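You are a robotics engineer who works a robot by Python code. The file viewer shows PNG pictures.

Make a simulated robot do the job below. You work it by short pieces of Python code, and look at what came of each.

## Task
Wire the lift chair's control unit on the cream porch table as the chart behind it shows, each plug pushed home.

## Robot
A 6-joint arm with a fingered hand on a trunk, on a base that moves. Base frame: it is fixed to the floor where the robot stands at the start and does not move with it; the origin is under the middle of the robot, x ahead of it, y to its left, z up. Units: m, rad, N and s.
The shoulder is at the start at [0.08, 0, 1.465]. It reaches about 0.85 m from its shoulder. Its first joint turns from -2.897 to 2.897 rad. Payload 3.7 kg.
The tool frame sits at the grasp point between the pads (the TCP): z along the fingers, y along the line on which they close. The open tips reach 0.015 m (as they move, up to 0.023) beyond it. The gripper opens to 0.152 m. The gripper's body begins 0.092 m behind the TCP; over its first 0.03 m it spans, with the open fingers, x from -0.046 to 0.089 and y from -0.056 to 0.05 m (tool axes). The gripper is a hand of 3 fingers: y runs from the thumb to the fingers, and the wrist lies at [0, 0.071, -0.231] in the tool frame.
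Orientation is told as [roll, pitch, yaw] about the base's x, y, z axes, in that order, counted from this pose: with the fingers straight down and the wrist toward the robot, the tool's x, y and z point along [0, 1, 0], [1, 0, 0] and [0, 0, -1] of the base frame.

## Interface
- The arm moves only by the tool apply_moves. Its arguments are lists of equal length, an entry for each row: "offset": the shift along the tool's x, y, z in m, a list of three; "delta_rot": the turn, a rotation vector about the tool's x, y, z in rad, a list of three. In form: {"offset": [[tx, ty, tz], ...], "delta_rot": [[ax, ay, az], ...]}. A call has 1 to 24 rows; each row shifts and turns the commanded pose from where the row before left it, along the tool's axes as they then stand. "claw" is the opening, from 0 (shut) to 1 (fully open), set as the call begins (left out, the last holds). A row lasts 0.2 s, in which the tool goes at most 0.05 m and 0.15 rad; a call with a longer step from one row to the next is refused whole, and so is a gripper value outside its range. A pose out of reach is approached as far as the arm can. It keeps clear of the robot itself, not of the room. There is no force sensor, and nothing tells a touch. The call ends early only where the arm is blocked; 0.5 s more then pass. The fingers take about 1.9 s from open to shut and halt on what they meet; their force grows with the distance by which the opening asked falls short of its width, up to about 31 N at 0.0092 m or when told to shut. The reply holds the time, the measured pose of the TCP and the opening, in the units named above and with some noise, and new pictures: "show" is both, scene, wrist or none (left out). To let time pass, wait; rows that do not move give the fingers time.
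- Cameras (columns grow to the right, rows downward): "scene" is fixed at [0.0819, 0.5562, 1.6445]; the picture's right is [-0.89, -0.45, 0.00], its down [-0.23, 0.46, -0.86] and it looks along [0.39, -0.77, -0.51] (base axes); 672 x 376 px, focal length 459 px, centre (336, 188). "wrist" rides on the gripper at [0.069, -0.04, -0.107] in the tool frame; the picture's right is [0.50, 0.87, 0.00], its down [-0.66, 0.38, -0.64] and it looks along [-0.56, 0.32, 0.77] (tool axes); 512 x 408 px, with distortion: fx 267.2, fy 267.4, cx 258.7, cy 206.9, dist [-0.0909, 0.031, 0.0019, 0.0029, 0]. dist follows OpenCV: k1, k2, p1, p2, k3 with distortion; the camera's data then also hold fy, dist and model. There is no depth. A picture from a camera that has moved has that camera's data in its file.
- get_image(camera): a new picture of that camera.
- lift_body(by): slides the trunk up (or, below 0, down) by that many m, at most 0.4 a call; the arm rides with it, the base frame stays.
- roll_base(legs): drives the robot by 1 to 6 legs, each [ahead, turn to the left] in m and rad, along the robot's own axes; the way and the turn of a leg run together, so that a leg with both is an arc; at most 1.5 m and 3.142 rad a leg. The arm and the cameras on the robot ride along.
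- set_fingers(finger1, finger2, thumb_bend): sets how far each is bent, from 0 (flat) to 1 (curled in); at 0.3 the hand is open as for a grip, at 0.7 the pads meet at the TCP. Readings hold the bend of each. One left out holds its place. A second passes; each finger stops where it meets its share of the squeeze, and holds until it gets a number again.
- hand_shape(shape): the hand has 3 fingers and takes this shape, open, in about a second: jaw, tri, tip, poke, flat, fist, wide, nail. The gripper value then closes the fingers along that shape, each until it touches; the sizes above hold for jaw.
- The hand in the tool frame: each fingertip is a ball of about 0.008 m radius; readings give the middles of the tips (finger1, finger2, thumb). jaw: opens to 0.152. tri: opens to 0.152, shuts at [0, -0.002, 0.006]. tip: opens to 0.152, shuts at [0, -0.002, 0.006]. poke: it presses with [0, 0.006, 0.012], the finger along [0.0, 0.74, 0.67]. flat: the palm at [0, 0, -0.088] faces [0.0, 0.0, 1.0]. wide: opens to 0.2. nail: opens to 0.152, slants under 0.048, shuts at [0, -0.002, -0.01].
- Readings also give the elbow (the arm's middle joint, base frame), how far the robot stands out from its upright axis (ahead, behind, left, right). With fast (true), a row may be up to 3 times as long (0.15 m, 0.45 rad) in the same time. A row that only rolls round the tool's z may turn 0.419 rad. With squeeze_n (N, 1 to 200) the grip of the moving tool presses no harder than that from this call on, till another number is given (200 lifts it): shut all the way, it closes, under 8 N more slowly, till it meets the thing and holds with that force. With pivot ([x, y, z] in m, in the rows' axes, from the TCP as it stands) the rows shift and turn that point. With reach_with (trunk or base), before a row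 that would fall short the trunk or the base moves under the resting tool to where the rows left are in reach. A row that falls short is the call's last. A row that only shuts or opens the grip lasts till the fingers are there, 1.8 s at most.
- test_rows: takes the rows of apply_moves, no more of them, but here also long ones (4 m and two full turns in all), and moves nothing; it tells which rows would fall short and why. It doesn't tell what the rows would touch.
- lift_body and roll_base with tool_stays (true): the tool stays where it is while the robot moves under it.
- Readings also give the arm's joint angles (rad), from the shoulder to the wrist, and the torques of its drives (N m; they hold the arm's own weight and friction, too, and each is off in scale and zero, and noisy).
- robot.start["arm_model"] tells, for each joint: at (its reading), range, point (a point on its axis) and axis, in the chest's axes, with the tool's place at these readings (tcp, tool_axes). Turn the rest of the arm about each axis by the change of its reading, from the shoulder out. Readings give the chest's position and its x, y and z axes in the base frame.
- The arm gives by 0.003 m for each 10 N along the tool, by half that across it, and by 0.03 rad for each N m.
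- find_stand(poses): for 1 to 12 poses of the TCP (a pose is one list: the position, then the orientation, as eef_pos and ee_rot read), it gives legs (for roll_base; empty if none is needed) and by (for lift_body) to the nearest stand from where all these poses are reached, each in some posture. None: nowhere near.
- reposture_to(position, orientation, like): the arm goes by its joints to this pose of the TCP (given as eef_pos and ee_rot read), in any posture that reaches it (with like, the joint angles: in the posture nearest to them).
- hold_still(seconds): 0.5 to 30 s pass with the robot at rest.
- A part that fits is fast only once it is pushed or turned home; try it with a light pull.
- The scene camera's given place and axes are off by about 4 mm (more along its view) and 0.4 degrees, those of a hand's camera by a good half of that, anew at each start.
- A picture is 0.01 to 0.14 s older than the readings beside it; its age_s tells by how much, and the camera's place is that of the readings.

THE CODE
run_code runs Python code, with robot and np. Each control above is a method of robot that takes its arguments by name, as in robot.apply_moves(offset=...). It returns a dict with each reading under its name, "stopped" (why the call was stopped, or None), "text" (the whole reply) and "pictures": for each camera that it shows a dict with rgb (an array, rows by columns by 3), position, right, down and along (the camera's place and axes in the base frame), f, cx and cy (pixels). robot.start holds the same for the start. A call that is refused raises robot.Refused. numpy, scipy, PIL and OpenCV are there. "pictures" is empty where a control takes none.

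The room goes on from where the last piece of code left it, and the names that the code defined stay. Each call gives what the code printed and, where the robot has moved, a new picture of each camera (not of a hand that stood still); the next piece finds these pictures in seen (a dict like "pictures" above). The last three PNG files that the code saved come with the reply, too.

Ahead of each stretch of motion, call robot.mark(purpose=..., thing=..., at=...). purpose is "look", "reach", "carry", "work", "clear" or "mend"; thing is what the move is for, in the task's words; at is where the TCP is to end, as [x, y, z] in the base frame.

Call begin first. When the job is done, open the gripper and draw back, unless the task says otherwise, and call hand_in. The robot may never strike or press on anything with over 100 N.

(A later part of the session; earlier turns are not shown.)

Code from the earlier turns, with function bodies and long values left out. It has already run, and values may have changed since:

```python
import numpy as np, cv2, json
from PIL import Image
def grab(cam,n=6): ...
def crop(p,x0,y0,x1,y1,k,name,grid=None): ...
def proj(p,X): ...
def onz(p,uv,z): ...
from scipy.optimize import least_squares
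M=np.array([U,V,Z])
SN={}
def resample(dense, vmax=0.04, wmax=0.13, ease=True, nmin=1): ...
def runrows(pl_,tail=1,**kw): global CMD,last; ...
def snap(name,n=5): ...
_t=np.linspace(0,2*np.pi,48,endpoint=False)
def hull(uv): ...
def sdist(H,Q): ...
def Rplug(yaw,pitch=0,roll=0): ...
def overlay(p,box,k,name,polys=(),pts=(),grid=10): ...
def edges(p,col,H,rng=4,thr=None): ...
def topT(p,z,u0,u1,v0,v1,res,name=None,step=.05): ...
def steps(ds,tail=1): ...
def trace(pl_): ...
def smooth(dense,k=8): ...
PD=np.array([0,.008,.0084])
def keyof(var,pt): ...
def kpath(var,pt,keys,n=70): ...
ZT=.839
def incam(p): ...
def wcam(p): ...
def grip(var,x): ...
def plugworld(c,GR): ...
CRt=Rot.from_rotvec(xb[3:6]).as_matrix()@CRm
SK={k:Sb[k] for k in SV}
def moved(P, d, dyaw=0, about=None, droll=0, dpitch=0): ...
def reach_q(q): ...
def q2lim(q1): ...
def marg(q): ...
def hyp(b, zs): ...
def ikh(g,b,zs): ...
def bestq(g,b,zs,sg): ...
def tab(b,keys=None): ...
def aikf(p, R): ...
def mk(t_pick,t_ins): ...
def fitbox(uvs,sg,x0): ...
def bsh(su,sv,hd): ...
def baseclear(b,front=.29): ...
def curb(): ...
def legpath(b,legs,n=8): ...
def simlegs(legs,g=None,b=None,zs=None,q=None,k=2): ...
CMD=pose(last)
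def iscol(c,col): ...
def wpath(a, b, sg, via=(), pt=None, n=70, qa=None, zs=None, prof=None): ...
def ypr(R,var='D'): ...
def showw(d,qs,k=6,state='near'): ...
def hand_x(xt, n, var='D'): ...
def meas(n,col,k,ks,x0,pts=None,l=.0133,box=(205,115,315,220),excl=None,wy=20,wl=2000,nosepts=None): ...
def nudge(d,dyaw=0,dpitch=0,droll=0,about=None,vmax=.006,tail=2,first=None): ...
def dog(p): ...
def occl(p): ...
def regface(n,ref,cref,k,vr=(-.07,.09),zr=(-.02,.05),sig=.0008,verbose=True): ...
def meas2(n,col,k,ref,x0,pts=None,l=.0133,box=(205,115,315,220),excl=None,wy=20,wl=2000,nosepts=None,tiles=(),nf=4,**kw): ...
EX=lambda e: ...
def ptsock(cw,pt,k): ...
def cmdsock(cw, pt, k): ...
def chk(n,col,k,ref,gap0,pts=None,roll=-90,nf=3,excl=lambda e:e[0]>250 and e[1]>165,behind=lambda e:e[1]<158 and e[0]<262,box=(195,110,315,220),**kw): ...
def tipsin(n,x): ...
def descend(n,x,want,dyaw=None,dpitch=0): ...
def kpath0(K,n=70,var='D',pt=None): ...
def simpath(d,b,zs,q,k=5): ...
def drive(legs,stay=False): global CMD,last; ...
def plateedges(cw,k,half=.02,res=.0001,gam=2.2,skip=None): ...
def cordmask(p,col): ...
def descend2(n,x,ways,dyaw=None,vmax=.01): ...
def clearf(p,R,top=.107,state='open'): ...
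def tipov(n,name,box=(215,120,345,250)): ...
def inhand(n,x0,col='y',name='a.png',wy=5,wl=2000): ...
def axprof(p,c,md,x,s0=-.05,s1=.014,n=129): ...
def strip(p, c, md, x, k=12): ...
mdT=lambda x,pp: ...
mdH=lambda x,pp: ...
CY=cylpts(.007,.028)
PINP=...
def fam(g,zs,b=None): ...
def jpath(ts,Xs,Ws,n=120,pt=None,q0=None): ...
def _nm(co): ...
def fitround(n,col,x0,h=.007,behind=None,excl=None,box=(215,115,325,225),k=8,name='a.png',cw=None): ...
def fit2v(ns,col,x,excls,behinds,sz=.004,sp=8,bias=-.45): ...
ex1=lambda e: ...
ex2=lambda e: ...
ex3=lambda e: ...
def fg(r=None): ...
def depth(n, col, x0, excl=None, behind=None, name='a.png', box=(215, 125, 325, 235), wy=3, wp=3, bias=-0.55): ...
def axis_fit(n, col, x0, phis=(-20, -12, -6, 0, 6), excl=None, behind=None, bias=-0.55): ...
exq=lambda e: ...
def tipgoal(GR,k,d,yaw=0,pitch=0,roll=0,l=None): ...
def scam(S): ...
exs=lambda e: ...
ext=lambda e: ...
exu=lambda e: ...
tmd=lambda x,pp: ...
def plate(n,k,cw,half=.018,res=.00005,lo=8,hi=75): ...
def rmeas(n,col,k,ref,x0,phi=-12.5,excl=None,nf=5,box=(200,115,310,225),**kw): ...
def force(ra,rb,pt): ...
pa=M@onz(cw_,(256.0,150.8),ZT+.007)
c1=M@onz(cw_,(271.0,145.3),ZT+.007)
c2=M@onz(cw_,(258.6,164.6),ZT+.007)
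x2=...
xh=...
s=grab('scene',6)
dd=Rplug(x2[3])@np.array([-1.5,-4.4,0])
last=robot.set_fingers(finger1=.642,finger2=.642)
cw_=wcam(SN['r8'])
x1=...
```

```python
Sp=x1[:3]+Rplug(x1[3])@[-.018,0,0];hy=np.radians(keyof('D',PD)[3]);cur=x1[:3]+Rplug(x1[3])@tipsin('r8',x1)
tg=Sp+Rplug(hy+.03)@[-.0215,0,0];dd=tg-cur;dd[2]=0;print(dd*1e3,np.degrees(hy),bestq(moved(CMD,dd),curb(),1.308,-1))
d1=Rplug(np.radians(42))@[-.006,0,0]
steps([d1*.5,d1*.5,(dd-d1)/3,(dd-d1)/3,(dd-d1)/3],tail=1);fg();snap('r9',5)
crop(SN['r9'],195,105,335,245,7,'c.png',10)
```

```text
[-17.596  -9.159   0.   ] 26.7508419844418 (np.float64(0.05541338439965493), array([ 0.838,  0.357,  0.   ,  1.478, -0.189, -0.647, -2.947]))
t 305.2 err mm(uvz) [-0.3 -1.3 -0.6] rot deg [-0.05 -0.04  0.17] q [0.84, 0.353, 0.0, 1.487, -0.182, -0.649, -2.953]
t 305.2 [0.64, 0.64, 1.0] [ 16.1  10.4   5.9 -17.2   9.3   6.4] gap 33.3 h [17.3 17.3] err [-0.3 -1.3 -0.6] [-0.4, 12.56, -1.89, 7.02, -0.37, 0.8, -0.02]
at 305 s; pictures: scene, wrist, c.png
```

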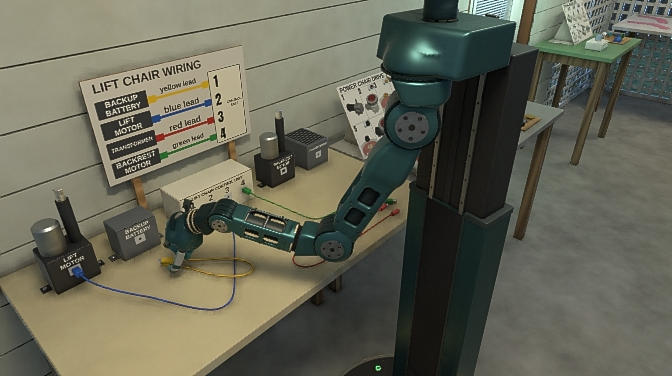

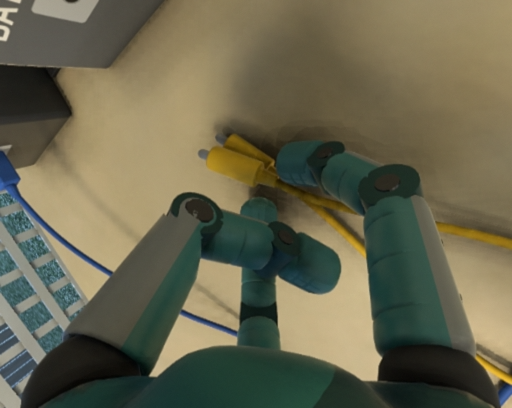

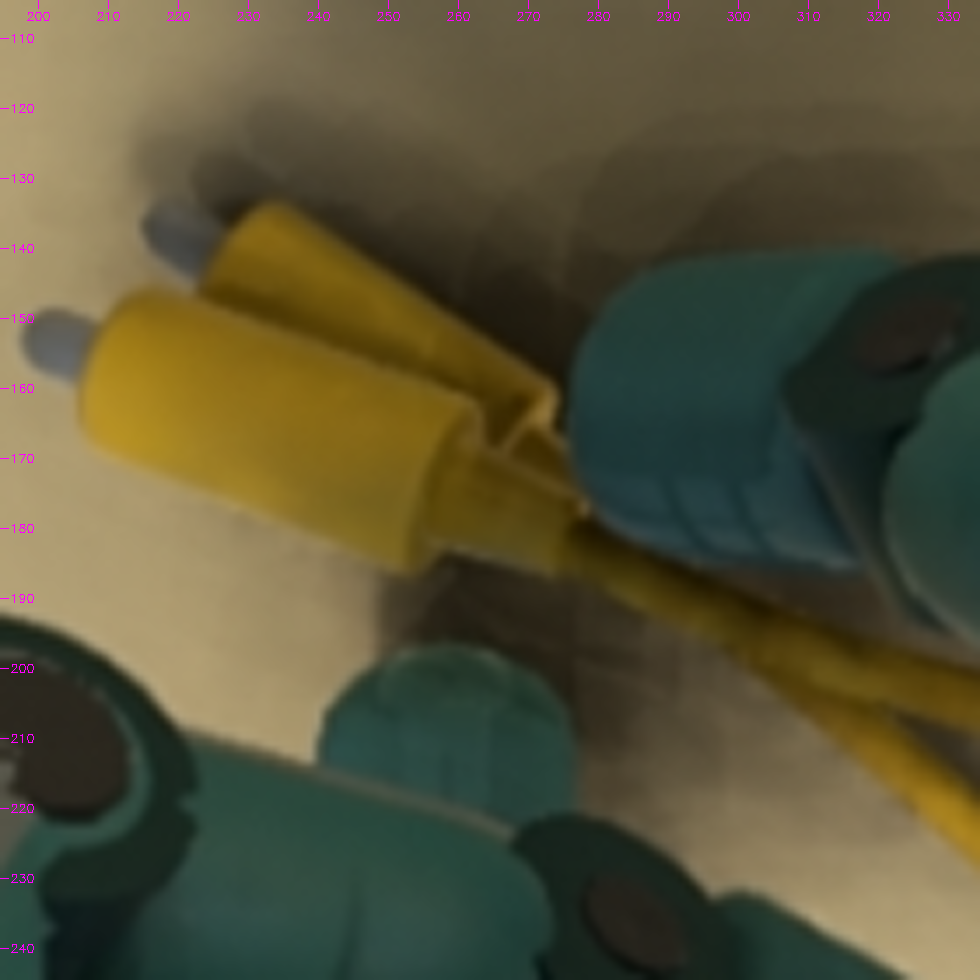

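```python
def fit2w(ns,col,y0,excls,h0,sz=.003,sp=8,bias=-.3,ssh=.0005):
    cs_=[wcam(SN[n]) for n in ns]
    for c__ in cs_: c__['behind']=lambda e:False
    md=lambda y:(CY@Rplug(y[3],y[4]).T+y[:3])@M;y=np.r_[y0,0,0,0];sh=lambda y,i:(M.T@y[5:8])*(i==0)
    for rng in(5,4,3,3):
        Es=[np.array([e for e in edges(c__,col,hull(proj(c__,md(y)+sh(y,i))),rng) if not ex(e)]) for i,(c__,ex) in enumerate(zip(cs_,excls))]
        f=lambda y:np.concatenate([(sdist(hull(proj(c__,md(y)+sh(y,i))),E)-bias)*.7 for i,(c__,E) in enumerate(zip(cs_,Es))]+[[(y[2]-np.sin(y[4])*.018-ZT-h0)/sz,np.degrees(y[4])/sp],y[5:8]/ssh])
        o=least_squares(f,y,loss='soft_l1',f_scale=1,x_scale='jac');y=o.x
    print('front',np.round(y[:3],4),'h',round((y[2]-ZT)*1e3,1),'yaw,pitch',np.degrees(y[3:5]),'shift',y[5:8]*1e3,round(o.cost,2))
    for i,(c__,E) in enumerate(zip(cs_,Es)):
        H=hull(proj(c__,md(y)+sh(y,i)));m=H.mean(0);overlay(c__,(m[0]-45,m[1]-45,m[0]+55,m[1]+45),9,'ab'[i]+'.png',[H],list(E)+list(proj(c__,(np.array([[-.038,0,0],[.0067,0,0]])@Rplug(y[3],y[4]).T+y[:3])@M+sh(y,i))))
    return y[:5]
yy=fit2w(['r8','r9'],'y',np.r_[x1,0],[lambda e:(e[0]>248 and e[1]<190) or e[0]>284,lambda e:(e[0]>222 and e[1]<168) or e[0]>255],.0208,sz=.0007)
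cw_=wcam(SN['r9']);tps=np.array([plugworld(cw_,(np.array(t_),np.eye(3)))[0] for t_ in last['fingertips'][:2]+[[.0095,.0055,.006],[-.0095,.0055,.006]]])
print(np.round((tps-yy[:3])@Rplug(yy[3],yy[4])*1e3,1),'relief axis h',(yy[2]-.035*np.sin(yy[4])-ZT)*1e3,'tips h',(tps[:,2]-ZT)*1e3)
```

```text
front [0.915 0.172 0.86 ] h 21.4 yaw,pitch [46.337  2.108] shift [ 0.322 -0.052 -0.079] 3.79
[[-44.5  -9.   -1.7]
 [-32.3  22.   -2.1]
 [-38.1  -4.2   0.4]
 [-31.8  13.7   0.1]] relief axis h 20.101108728396543 tips h [18.081 18.132 20.342 20.319]
at 305 s; pictures: a.png, b.png
```

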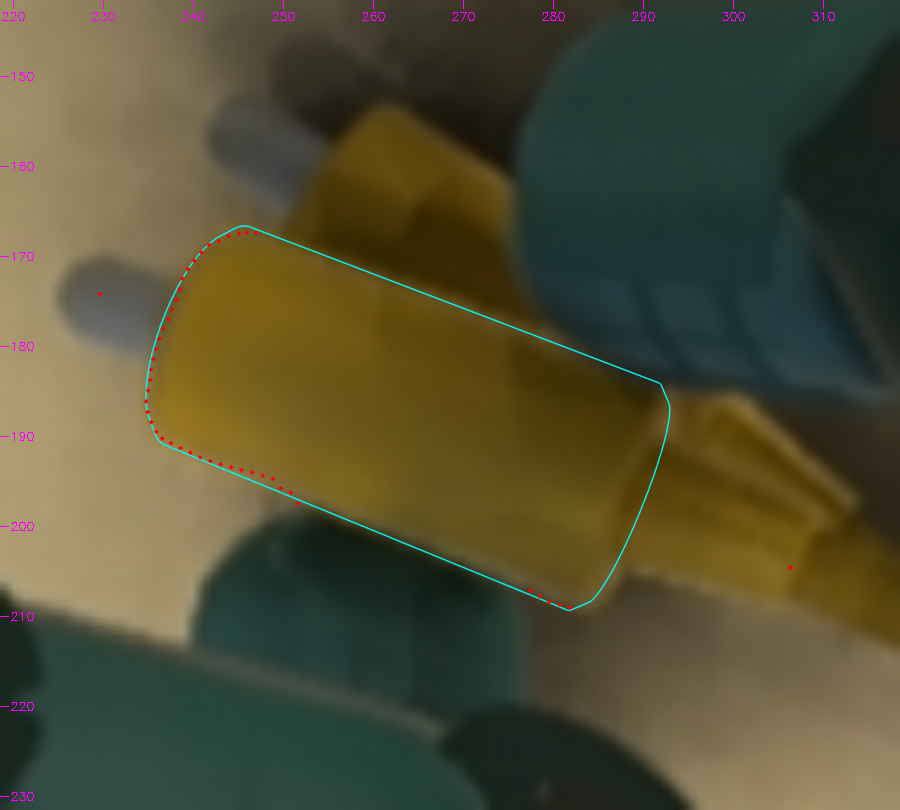

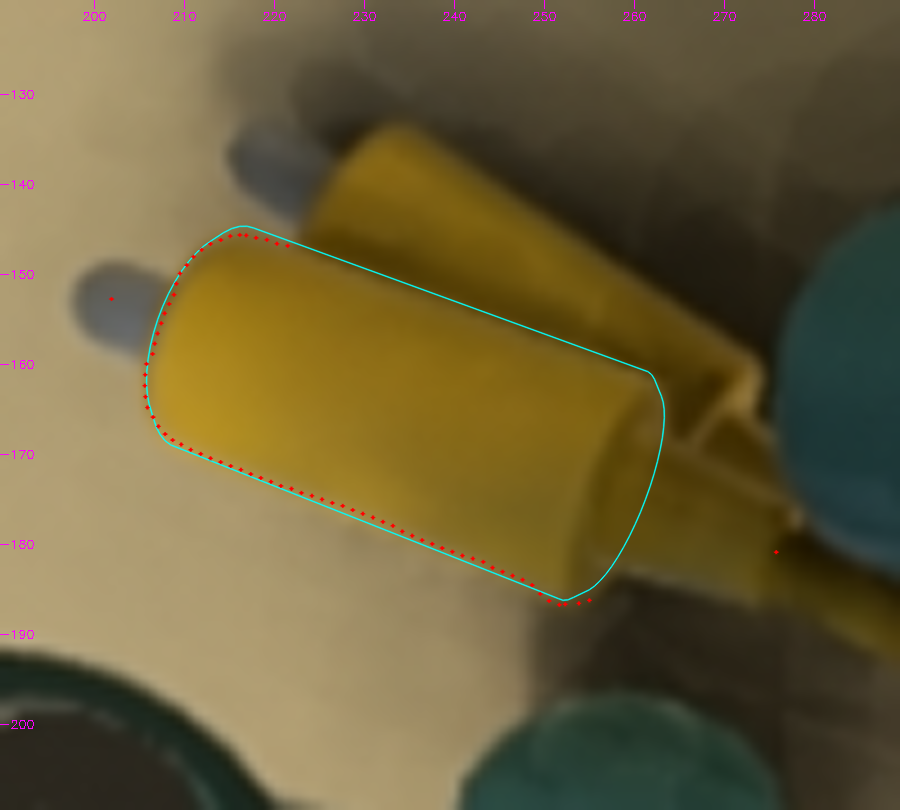

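```python
last=robot.set_fingers(finger1=.715,finger2=.715);fg();snap('r10',5)
crop(SN['r10'],185,105,325,245,7,'c.png',10)
```

```text
t 306.5 [0.69, 0.69, 1.0] [ 8.2  5.4  5.7 -8.2  5.   6. ] gap 16.4 h [19.7 19.6] err [-0.1 -1.4 -0.7] [-0.6, 12.26, -1.91, 7.38, -0.39, 0.86, 0.01]
at 306 s; pictures: scene, wrist, c.png
```

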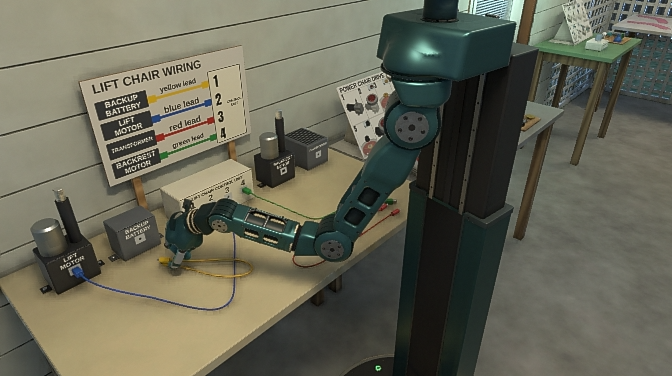

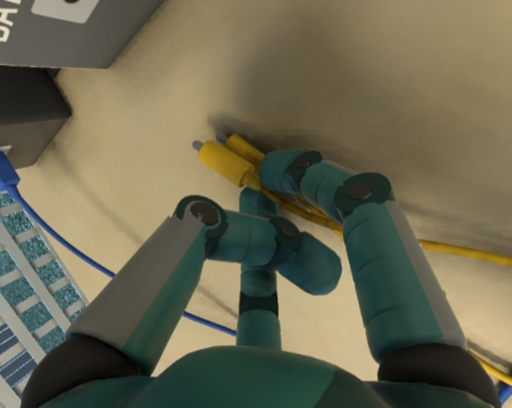

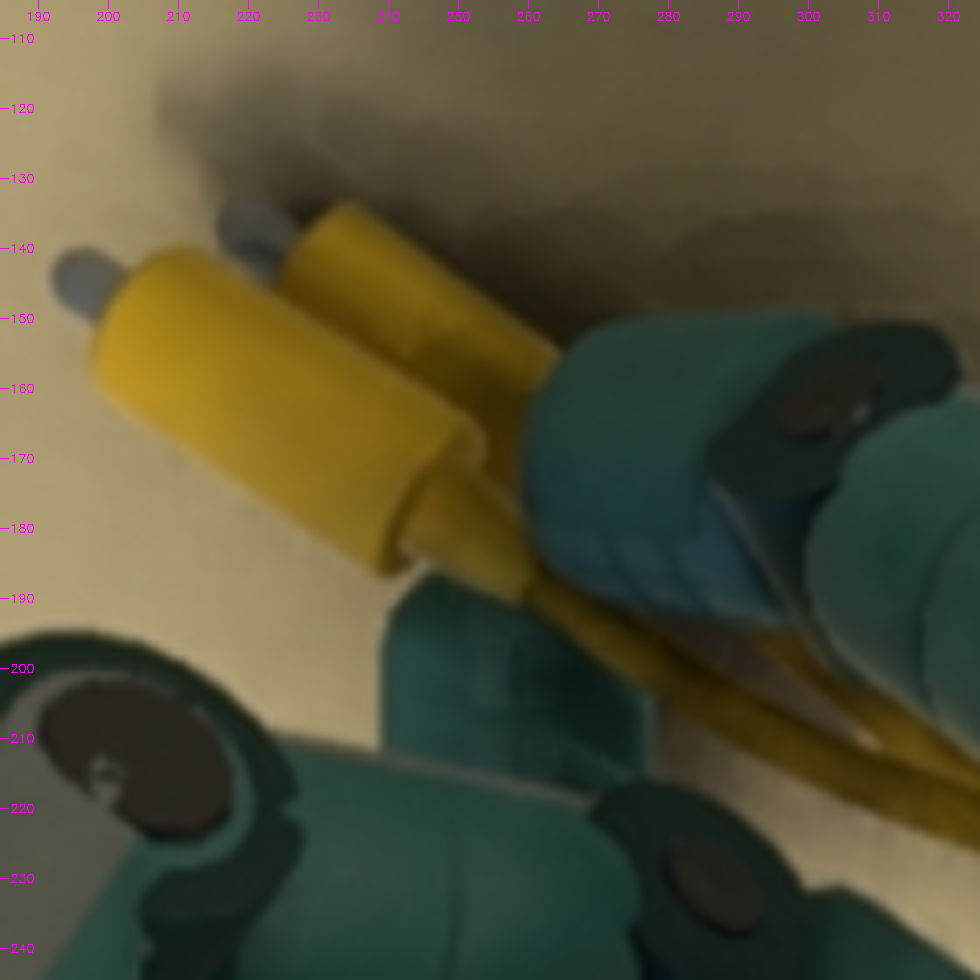

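```python
ci=incam(SN['r10']);tp=np.array(last['fingertips'])[:2];print(proj(ci,tp),proj(ci,tp.mean(0)))
x1b=fitround('r10','y',(yy[0]+.004,yy[1]+.002,36),h=.0208,excl=lambda e:(e[0]>216 and e[1]<165 and e[0]<248) or (e[0]>242 and e[1]>168),box=(185,115,315,235),k=7)
cw_=wcam(SN['r10']);tps=np.array([plugworld(cw_,(t_,np.eye(3)))[0] for t_ in tp]);print(np.round((tps-x1b[:3])@Rplug(x1b[3])*1e3,1),(x1b[:3]-x2[:3])@Rplug(x2[3])*1e3)
circ=lambda c_,r=.008:proj(ci,c_+r*np.outer(np.cos(_t),CRt[:,0])+r*np.outer(np.sin(_t),CRt[:,1]))
overlay(SN['r10'],(215,135,315,235),9,'b.png',[circ(tp[0]),circ(tp[1])],list(proj(ci,np.r_[tp,[tp.mean(0)]])))
overlay(SN['r0'],(215,135,315,235),9,'c.png',[circ(t_) for t_ in np.array(SN['r0']['r']['fingertips'])[:2]],[])
```

```text
[[276.228 175.705]
 [259.126 197.329]] [[267.398 186.863]]
front [0.92  0.174 0.86 ] yaw 34.5 71 0.11 bias -0.45 tips [-40.8  -1.6  -0.3]
[[-42.1  -9.7  -0.2]
 [-39.5   6.5  -0.3]] [ 5.069  3.976 13.8  ]
at 306 s; pictures: a.png, b.png, c.png
```

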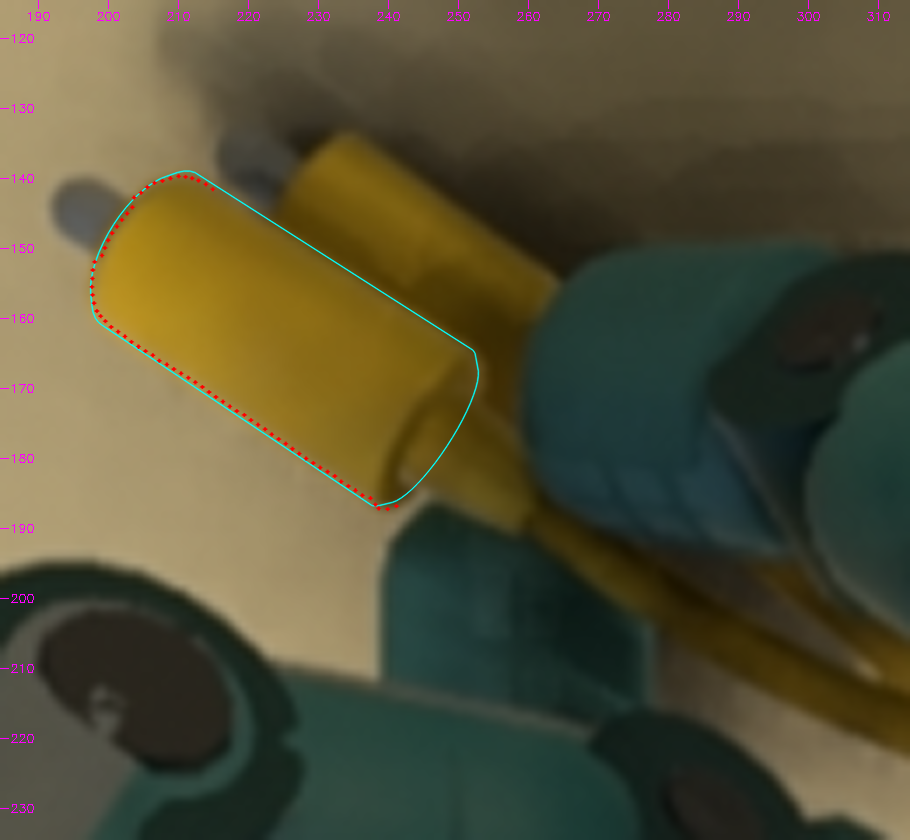

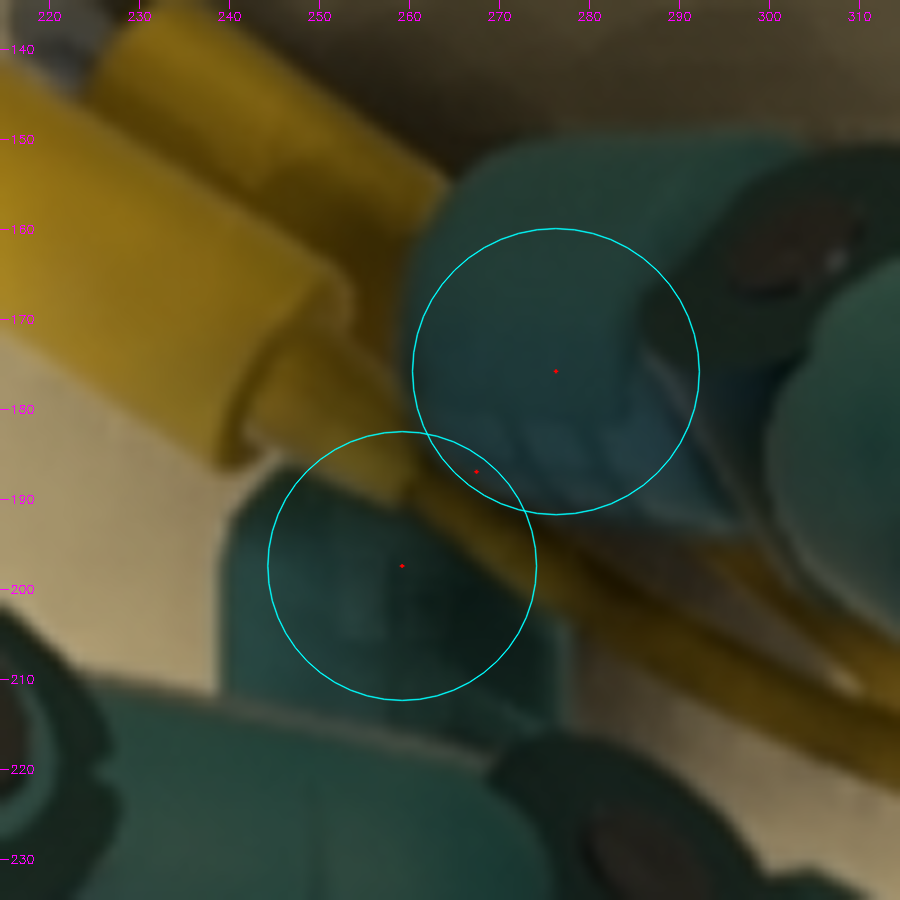

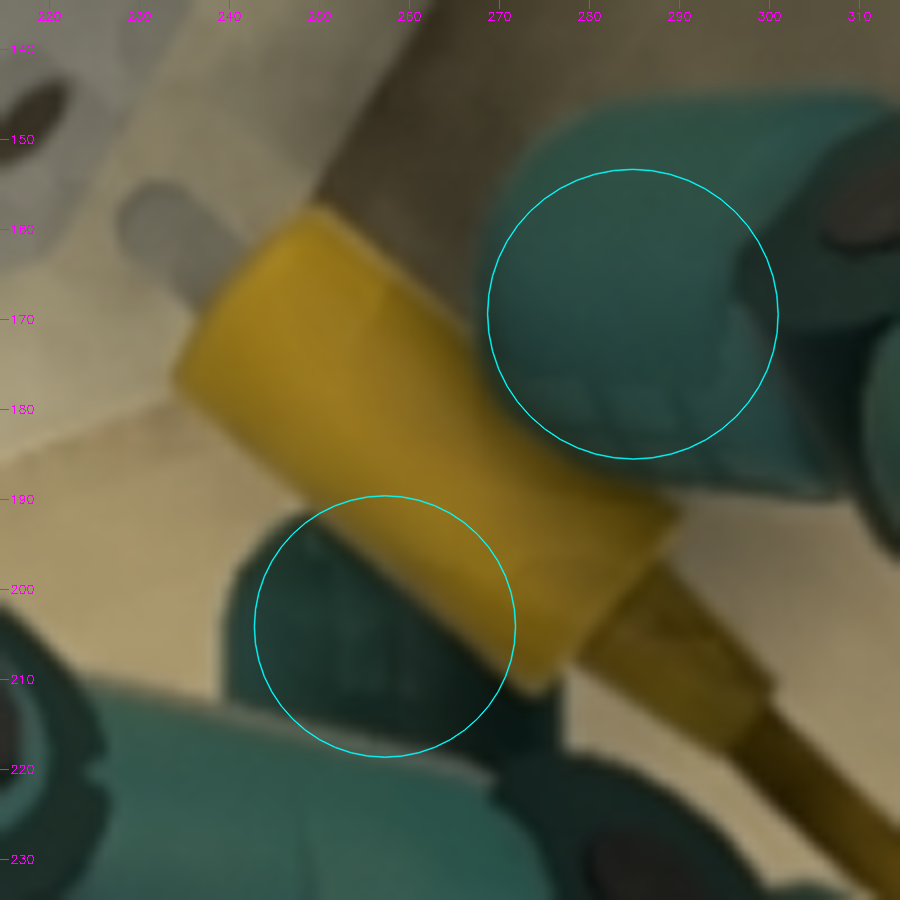

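```python
Rh=Rplug(np.radians(30))
steps([Rh@[-.0015,-.0017,0],Rh@[-.0015,-.0017,.0003]],tail=1)
last=robot.set_fingers(finger1=.675,finger2=.675);fg();snap('r11',4)
exr=lambda e:(e[0]>218 and e[1]<165 and e[0]<250) or (e[0]>244 and e[1]>168)
x1b=fitround('r11','y',(x1b[0]-.001,x1b[1]-.004,36),h=.0208,excl=exr,box=(185,115,315,235),k=7)
print('y1 in y2 frame',(x1b[:3]-x2[:3])@Rplug(x2[3])*1e3)
```

```text
t 307.3 err mm(uvz) [ 0.7 -1.6 -0.6] rot deg [0.04 0.01 0.22] q [0.848, 0.344, 0.0, 1.499, -0.168, -0.651, -2.969]
t 308.7 [0.67, 0.67, 1.0] [ 13.2   7.    6.2 -12.2   7.4   6.4] gap 25.4 h [18.8 18.4] err [ 0.6 -1.5 -0.7] [-0.55, 12.15, -1.86, 7.26, -0.36, 0.85, 0.0]
front [0.915 0.174 0.86 ] yaw 47.4 72 0.13 bias -0.59 tips [-41.5   1.8  -2. ]
y1 in y2 frame [ 0.268  6.011 13.8  ]
at 309 s; pictures: scene, wrist, a.png
```

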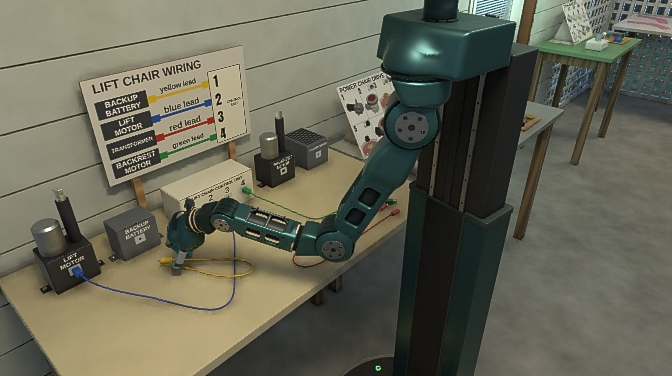

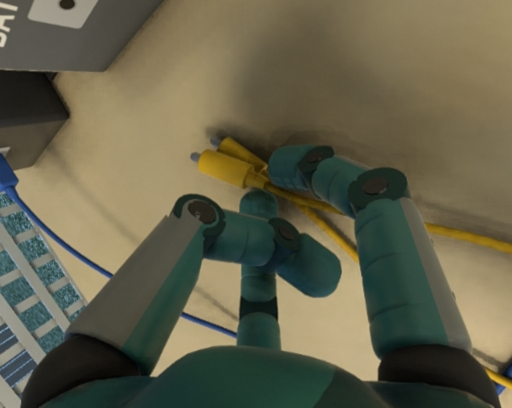

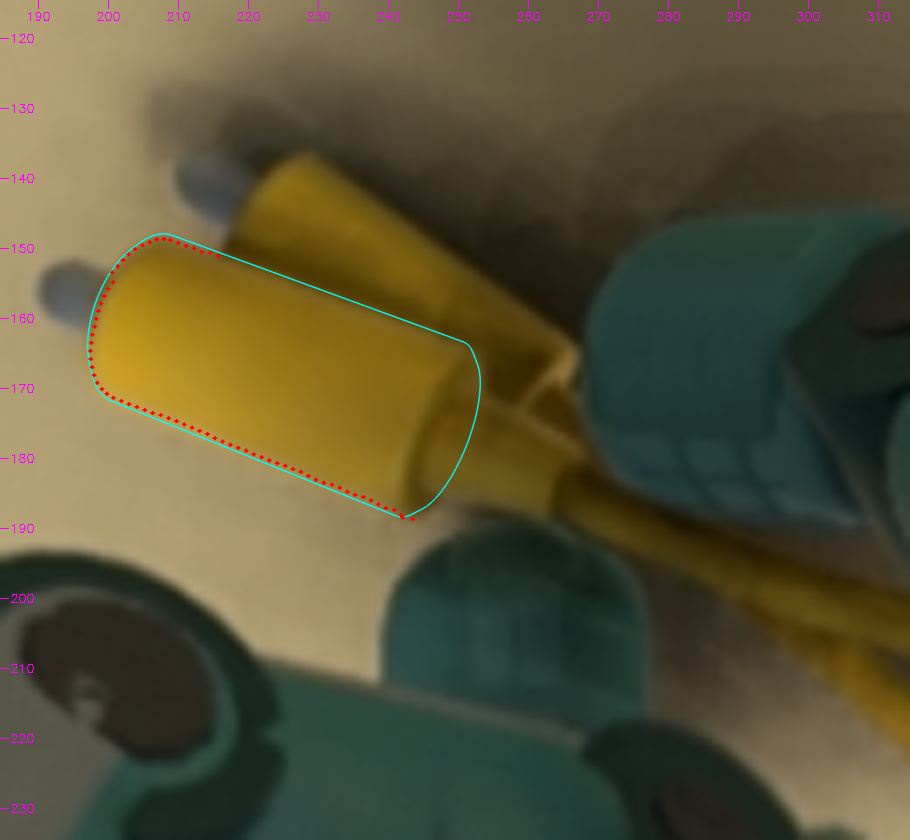

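```python
Rh=Rplug(np.radians(27))
steps([Rh@[.003,.0005,.001],Rh@[.003,.0005,.0007],Rh@[.003,.0005,0]],tail=1);fg();snap('r12',4)
x1c=fitround('r12','y',(x1b[0]+.004,x1b[1]-.0005,38),h=.0208,excl=lambda e:(e[0]>222 and e[1]<168 and e[0]<256) or (e[0]>246 and e[1]>170),box=(185,115,315,235),k=7)
print('y1 in y2 frame',(x1c[:3]-x2[:3])@Rplug(x2[3])*1e3)
```

```text
t 310.7 err mm(uvz) [ 1.2 -0.4  0.9] rot deg [-0.05 -0.04  0.17] q [0.846, 0.374, 0.0, 1.461, -0.175, -0.644, -2.962]
t 310.7 [0.67, 0.67, 1.0] [ 13.2   7.    6.2 -12.2   7.4   6.4] gap 25.4 h [22.1 21.7] err [ 1.2 -0.4  0.9] [-0.49, 11.94, -1.94, 7.48, -0.37, 0.87, -0.01]
front [0.921 0.176 0.86 ] yaw 42.4 62 0.13 bias -0.64 tips [-37.4   0.3   0.5]
y1 in y2 frame [ 6.481  4.322 13.8  ]
at 311 s; pictures: scene, wrist, a.png
```

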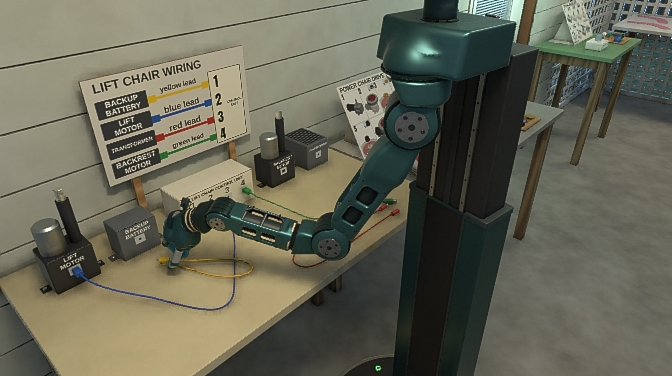

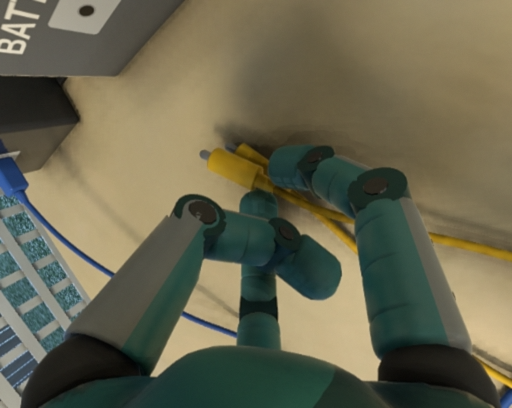

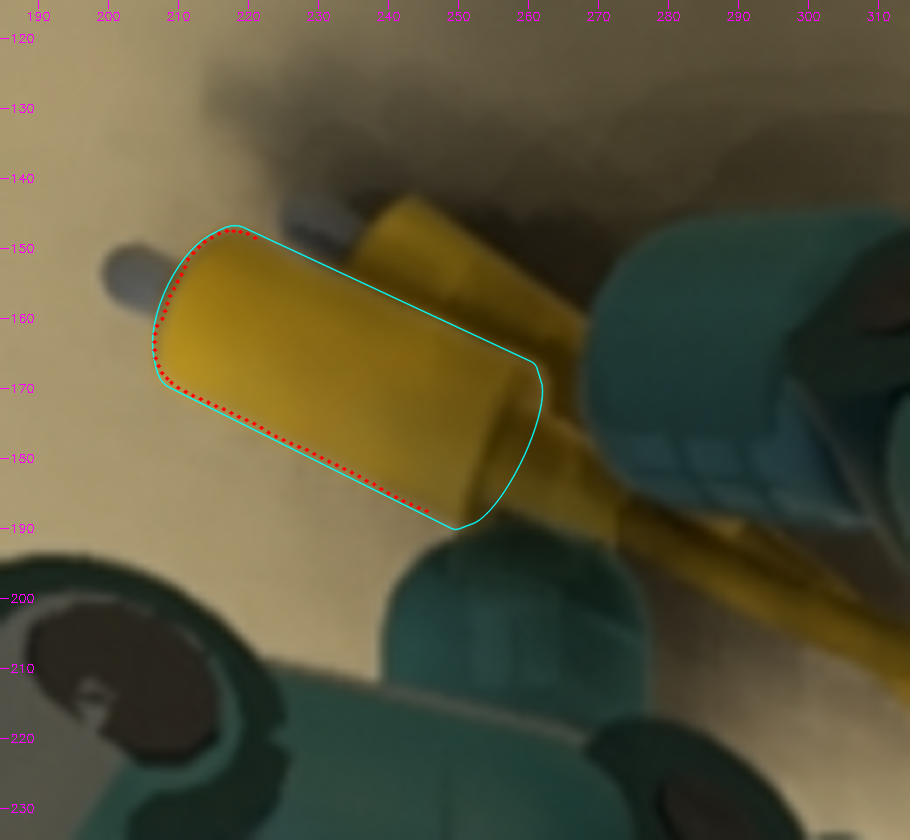

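```python
last=robot.set_fingers(finger1=.715,finger2=.715);fg();snap('r13',5)
x1d=fitround('r13','y',(x1c[0]+.003,x1c[1]-.0005,32),h=.0208,excl=lambda e:(e[0]>220 and e[1]<168 and e[0]<256) or (e[0]>244 and e[1]>170),box=(185,115,315,235),k=7)
print('y1 in y2 frame',(x1d[:3]-x2[:3])@Rplug(x2[3])*1e3)
ci=incam(SN['r13']);tp=np.array(last['fingertips'])[:2];overlay(SN['r13'],(195,125,305,225),9,'b.png',[circ(tp[0]),circ(tp[1])],list(proj(ci,np.r_[tp,[tp.mean(0)]])))
```

```text
t 312.1 [0.68, 0.69, 1.0] [ 9.6  6.   6.8 -9.6  5.5  6.8] gap 19.2 h [22.2 22.4] err [ 1.1 -0.5  1. ] [-0.43, 12.29, -1.89, 6.95, -0.41, 0.76, -0.02]
front [0.927 0.172 0.86 ] yaw 32.0 60 0.1 bias -0.49 tips [-38.6   0.5   0.9]
y1 in y2 frame [ 9.566 -2.279 13.8  ]
at 312 s; pictures: scene, wrist, a.png, b.png
```

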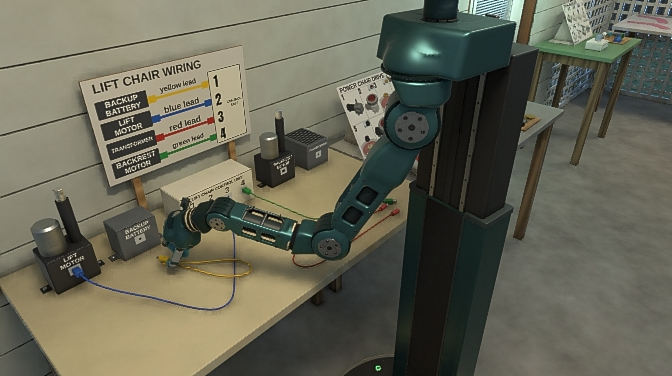

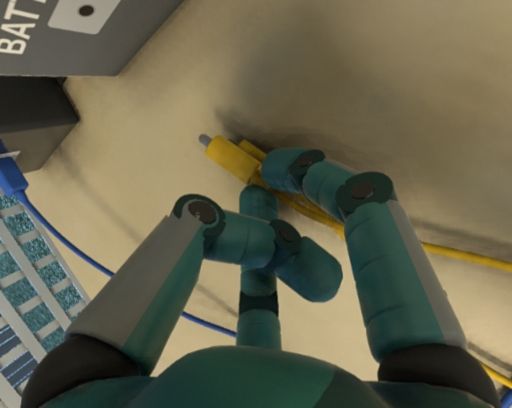

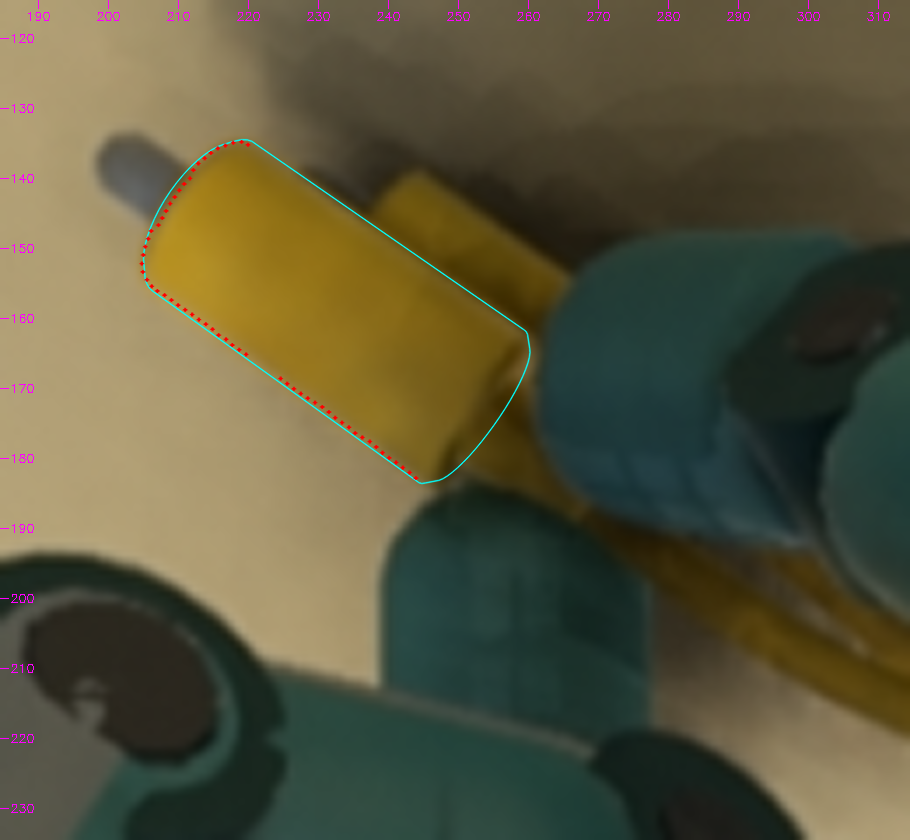

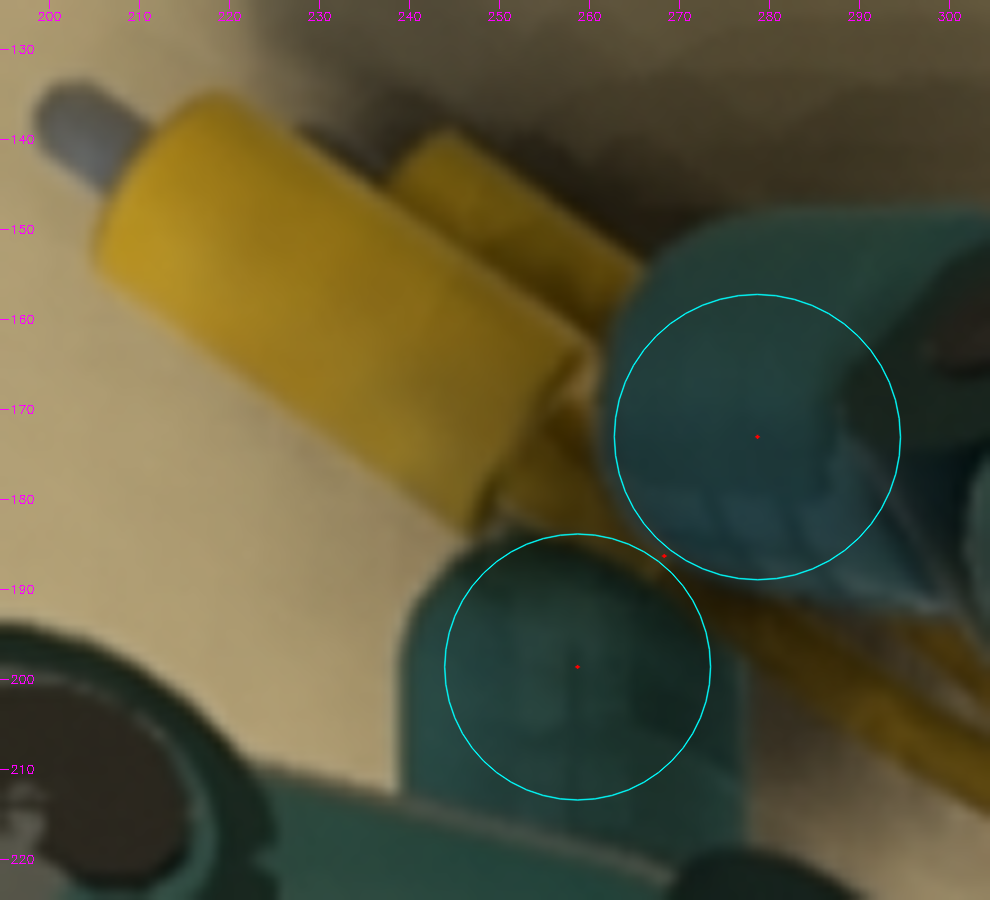

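```python
robot.mark(purpose='carry',thing='yellow lead plug to socket 1',at=(M.T@(SK['1']+[-.055,0,0])).tolist())
xh0=hand_x(x1d,'r13');print(np.round(xh0[:3]*1e3,1),np.degrees(xh0[3:]))
steps([[0,0,.005],[.001,-.002,.008]],tail=1);fg();snap('r14',5)
ims=[]
for n_ in('r13','r14'):
    crop(SN[n_],185,115,305,235,7,'x.png');ims.append(np.array(Image.open('x.png')))
Image.fromarray(np.hstack(ims)).save('x.png')
```

```text
[37.8  2.9 -3.6] [ 5.17   9.143 -0.837]
t 312.8 err mm(uvz) [-0.7 -1.7  0.4] rot deg [-0.03  0.03  0.08] q [0.85, 0.377, 0.0, 1.51, -0.157, -0.695, -2.983]
t 312.8 [0.68, 0.69, 1.0] [ 9.6  6.   6.8 -9.6  5.5  6.8] gap 19.2 h [34.6 34.8] err [-0.7 -1.7  0.4] [-0.32, 13.05, -1.95, 7.25, -0.31, 0.86, -0.05]
at 313 s; pictures: scene, wrist, x.png
```

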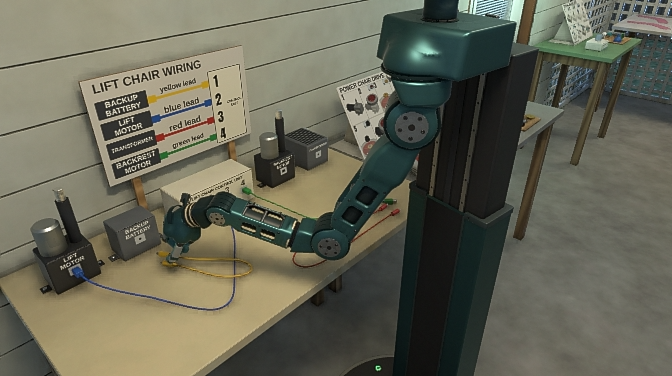

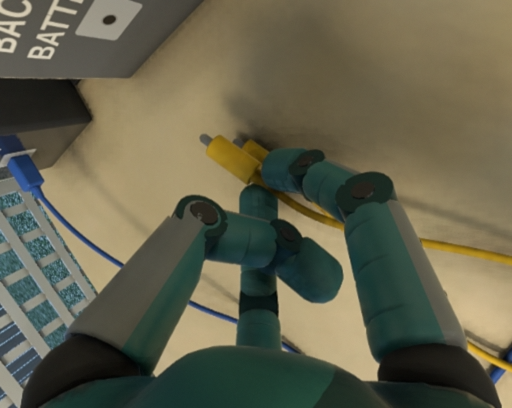

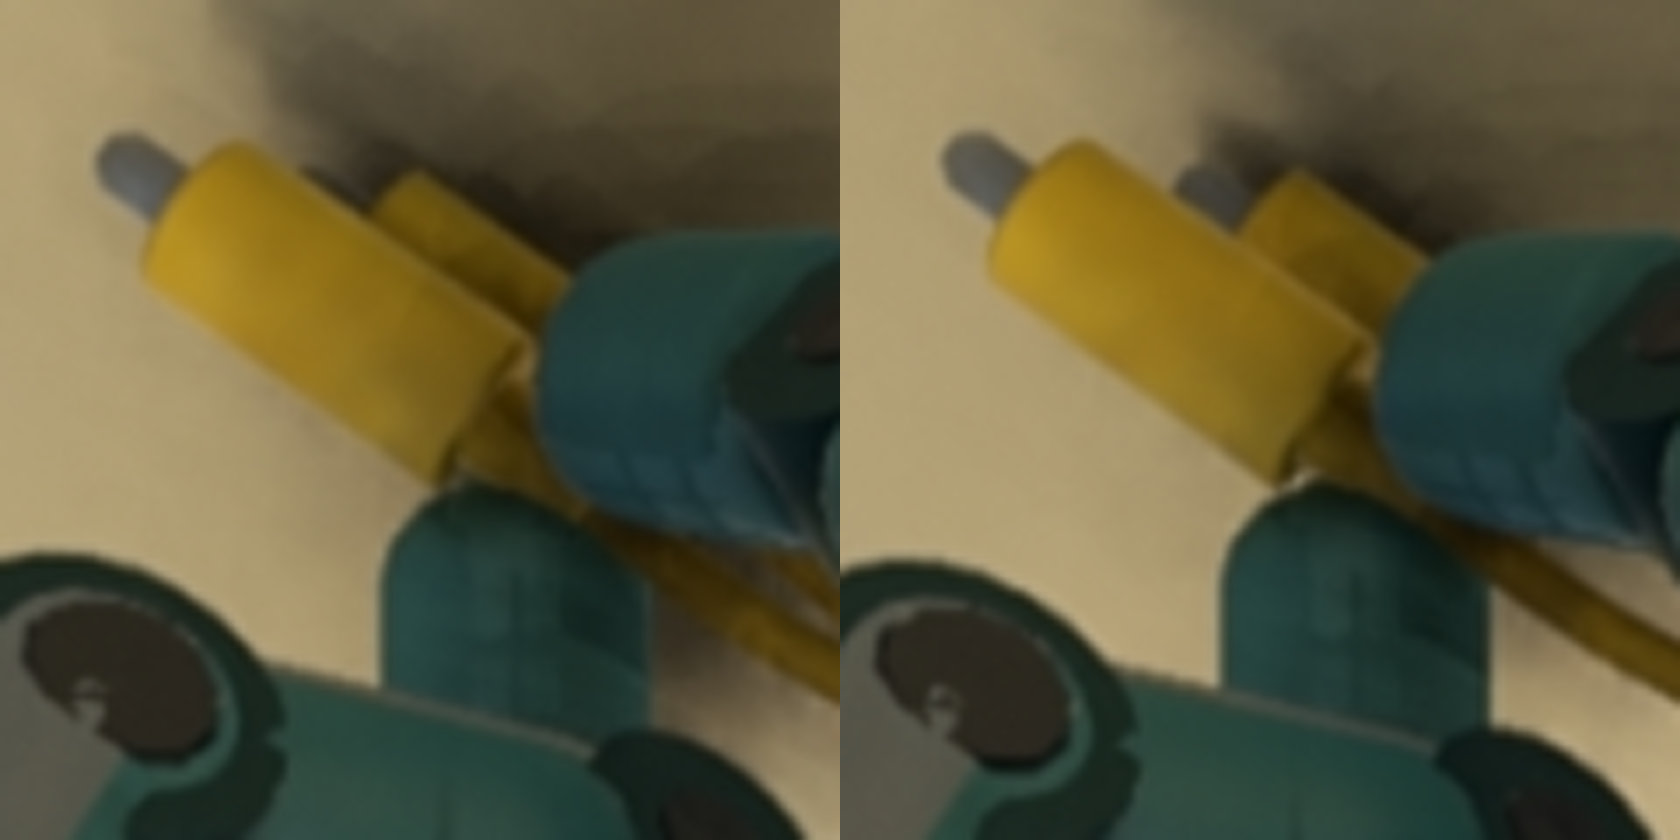

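```python
xh=xh0.copy();xh[5]=0;GR=grip('D',xh);gs=tipgoal(GR,'1',(-8,0,0),yaw=0,pitch=1);ke=np.r_[M@(gs[0]+gs[1]@PD),ypr(gs[1])];print(ke,clearf(*moved(gs,(.018,0,0)),top=.107,state='loaded'))
d=kpath('D',PD,[(.90,.115,.885,19,-9,0),(.915,.05,.889,6,-8.5,0),(.935,.012,ke[2],-3,ke[4],ke[5]),ke]);d=smooth(d,3);d[-1]=gs
pl=resample(d,.026,.09);m_,qq=trace(pl);print(m_,qq[-1],len(pl));assert m_>0
runrows(pl,tail=2);fg();snap('s0',10)
crop(SN['s0'],165,100,305,240,7,'c.png',10)
s=grab('scene',12);SN['sH']=s;crop(s,175,195,225,240,18,'s.png',5)
```

```text
[ 0.947  0.009  0.887 -5.2   -8.1   -0.7  ] {'fing': 28, 'thumb': 17, 'b': 58, 'c': 74, 'w': 91}
0.02428173714033477 [ 0.984  0.405  0.     1.512 -0.678 -0.873 -2.476] 9
t 314.9 err mm(uvz) [-0.  -2.4  0.5] rot deg [ 0.03 -0.02 -0.11] q [0.988, 0.398, 0.0, 1.52, -0.674, -0.871, -2.48]
t 314.9 [0.68, 0.69, 1.0] [ 9.6  6.   6.8 -9.6  5.5  6.8] gap 19.2 h [50.8 50.8] err [-0.  -2.4  0.5] [-0.85, 12.6, -1.96, 7.29, -0.84, 0.64, 0.03]
at 315 s; pictures: scene, wrist, c.png, s.png
```

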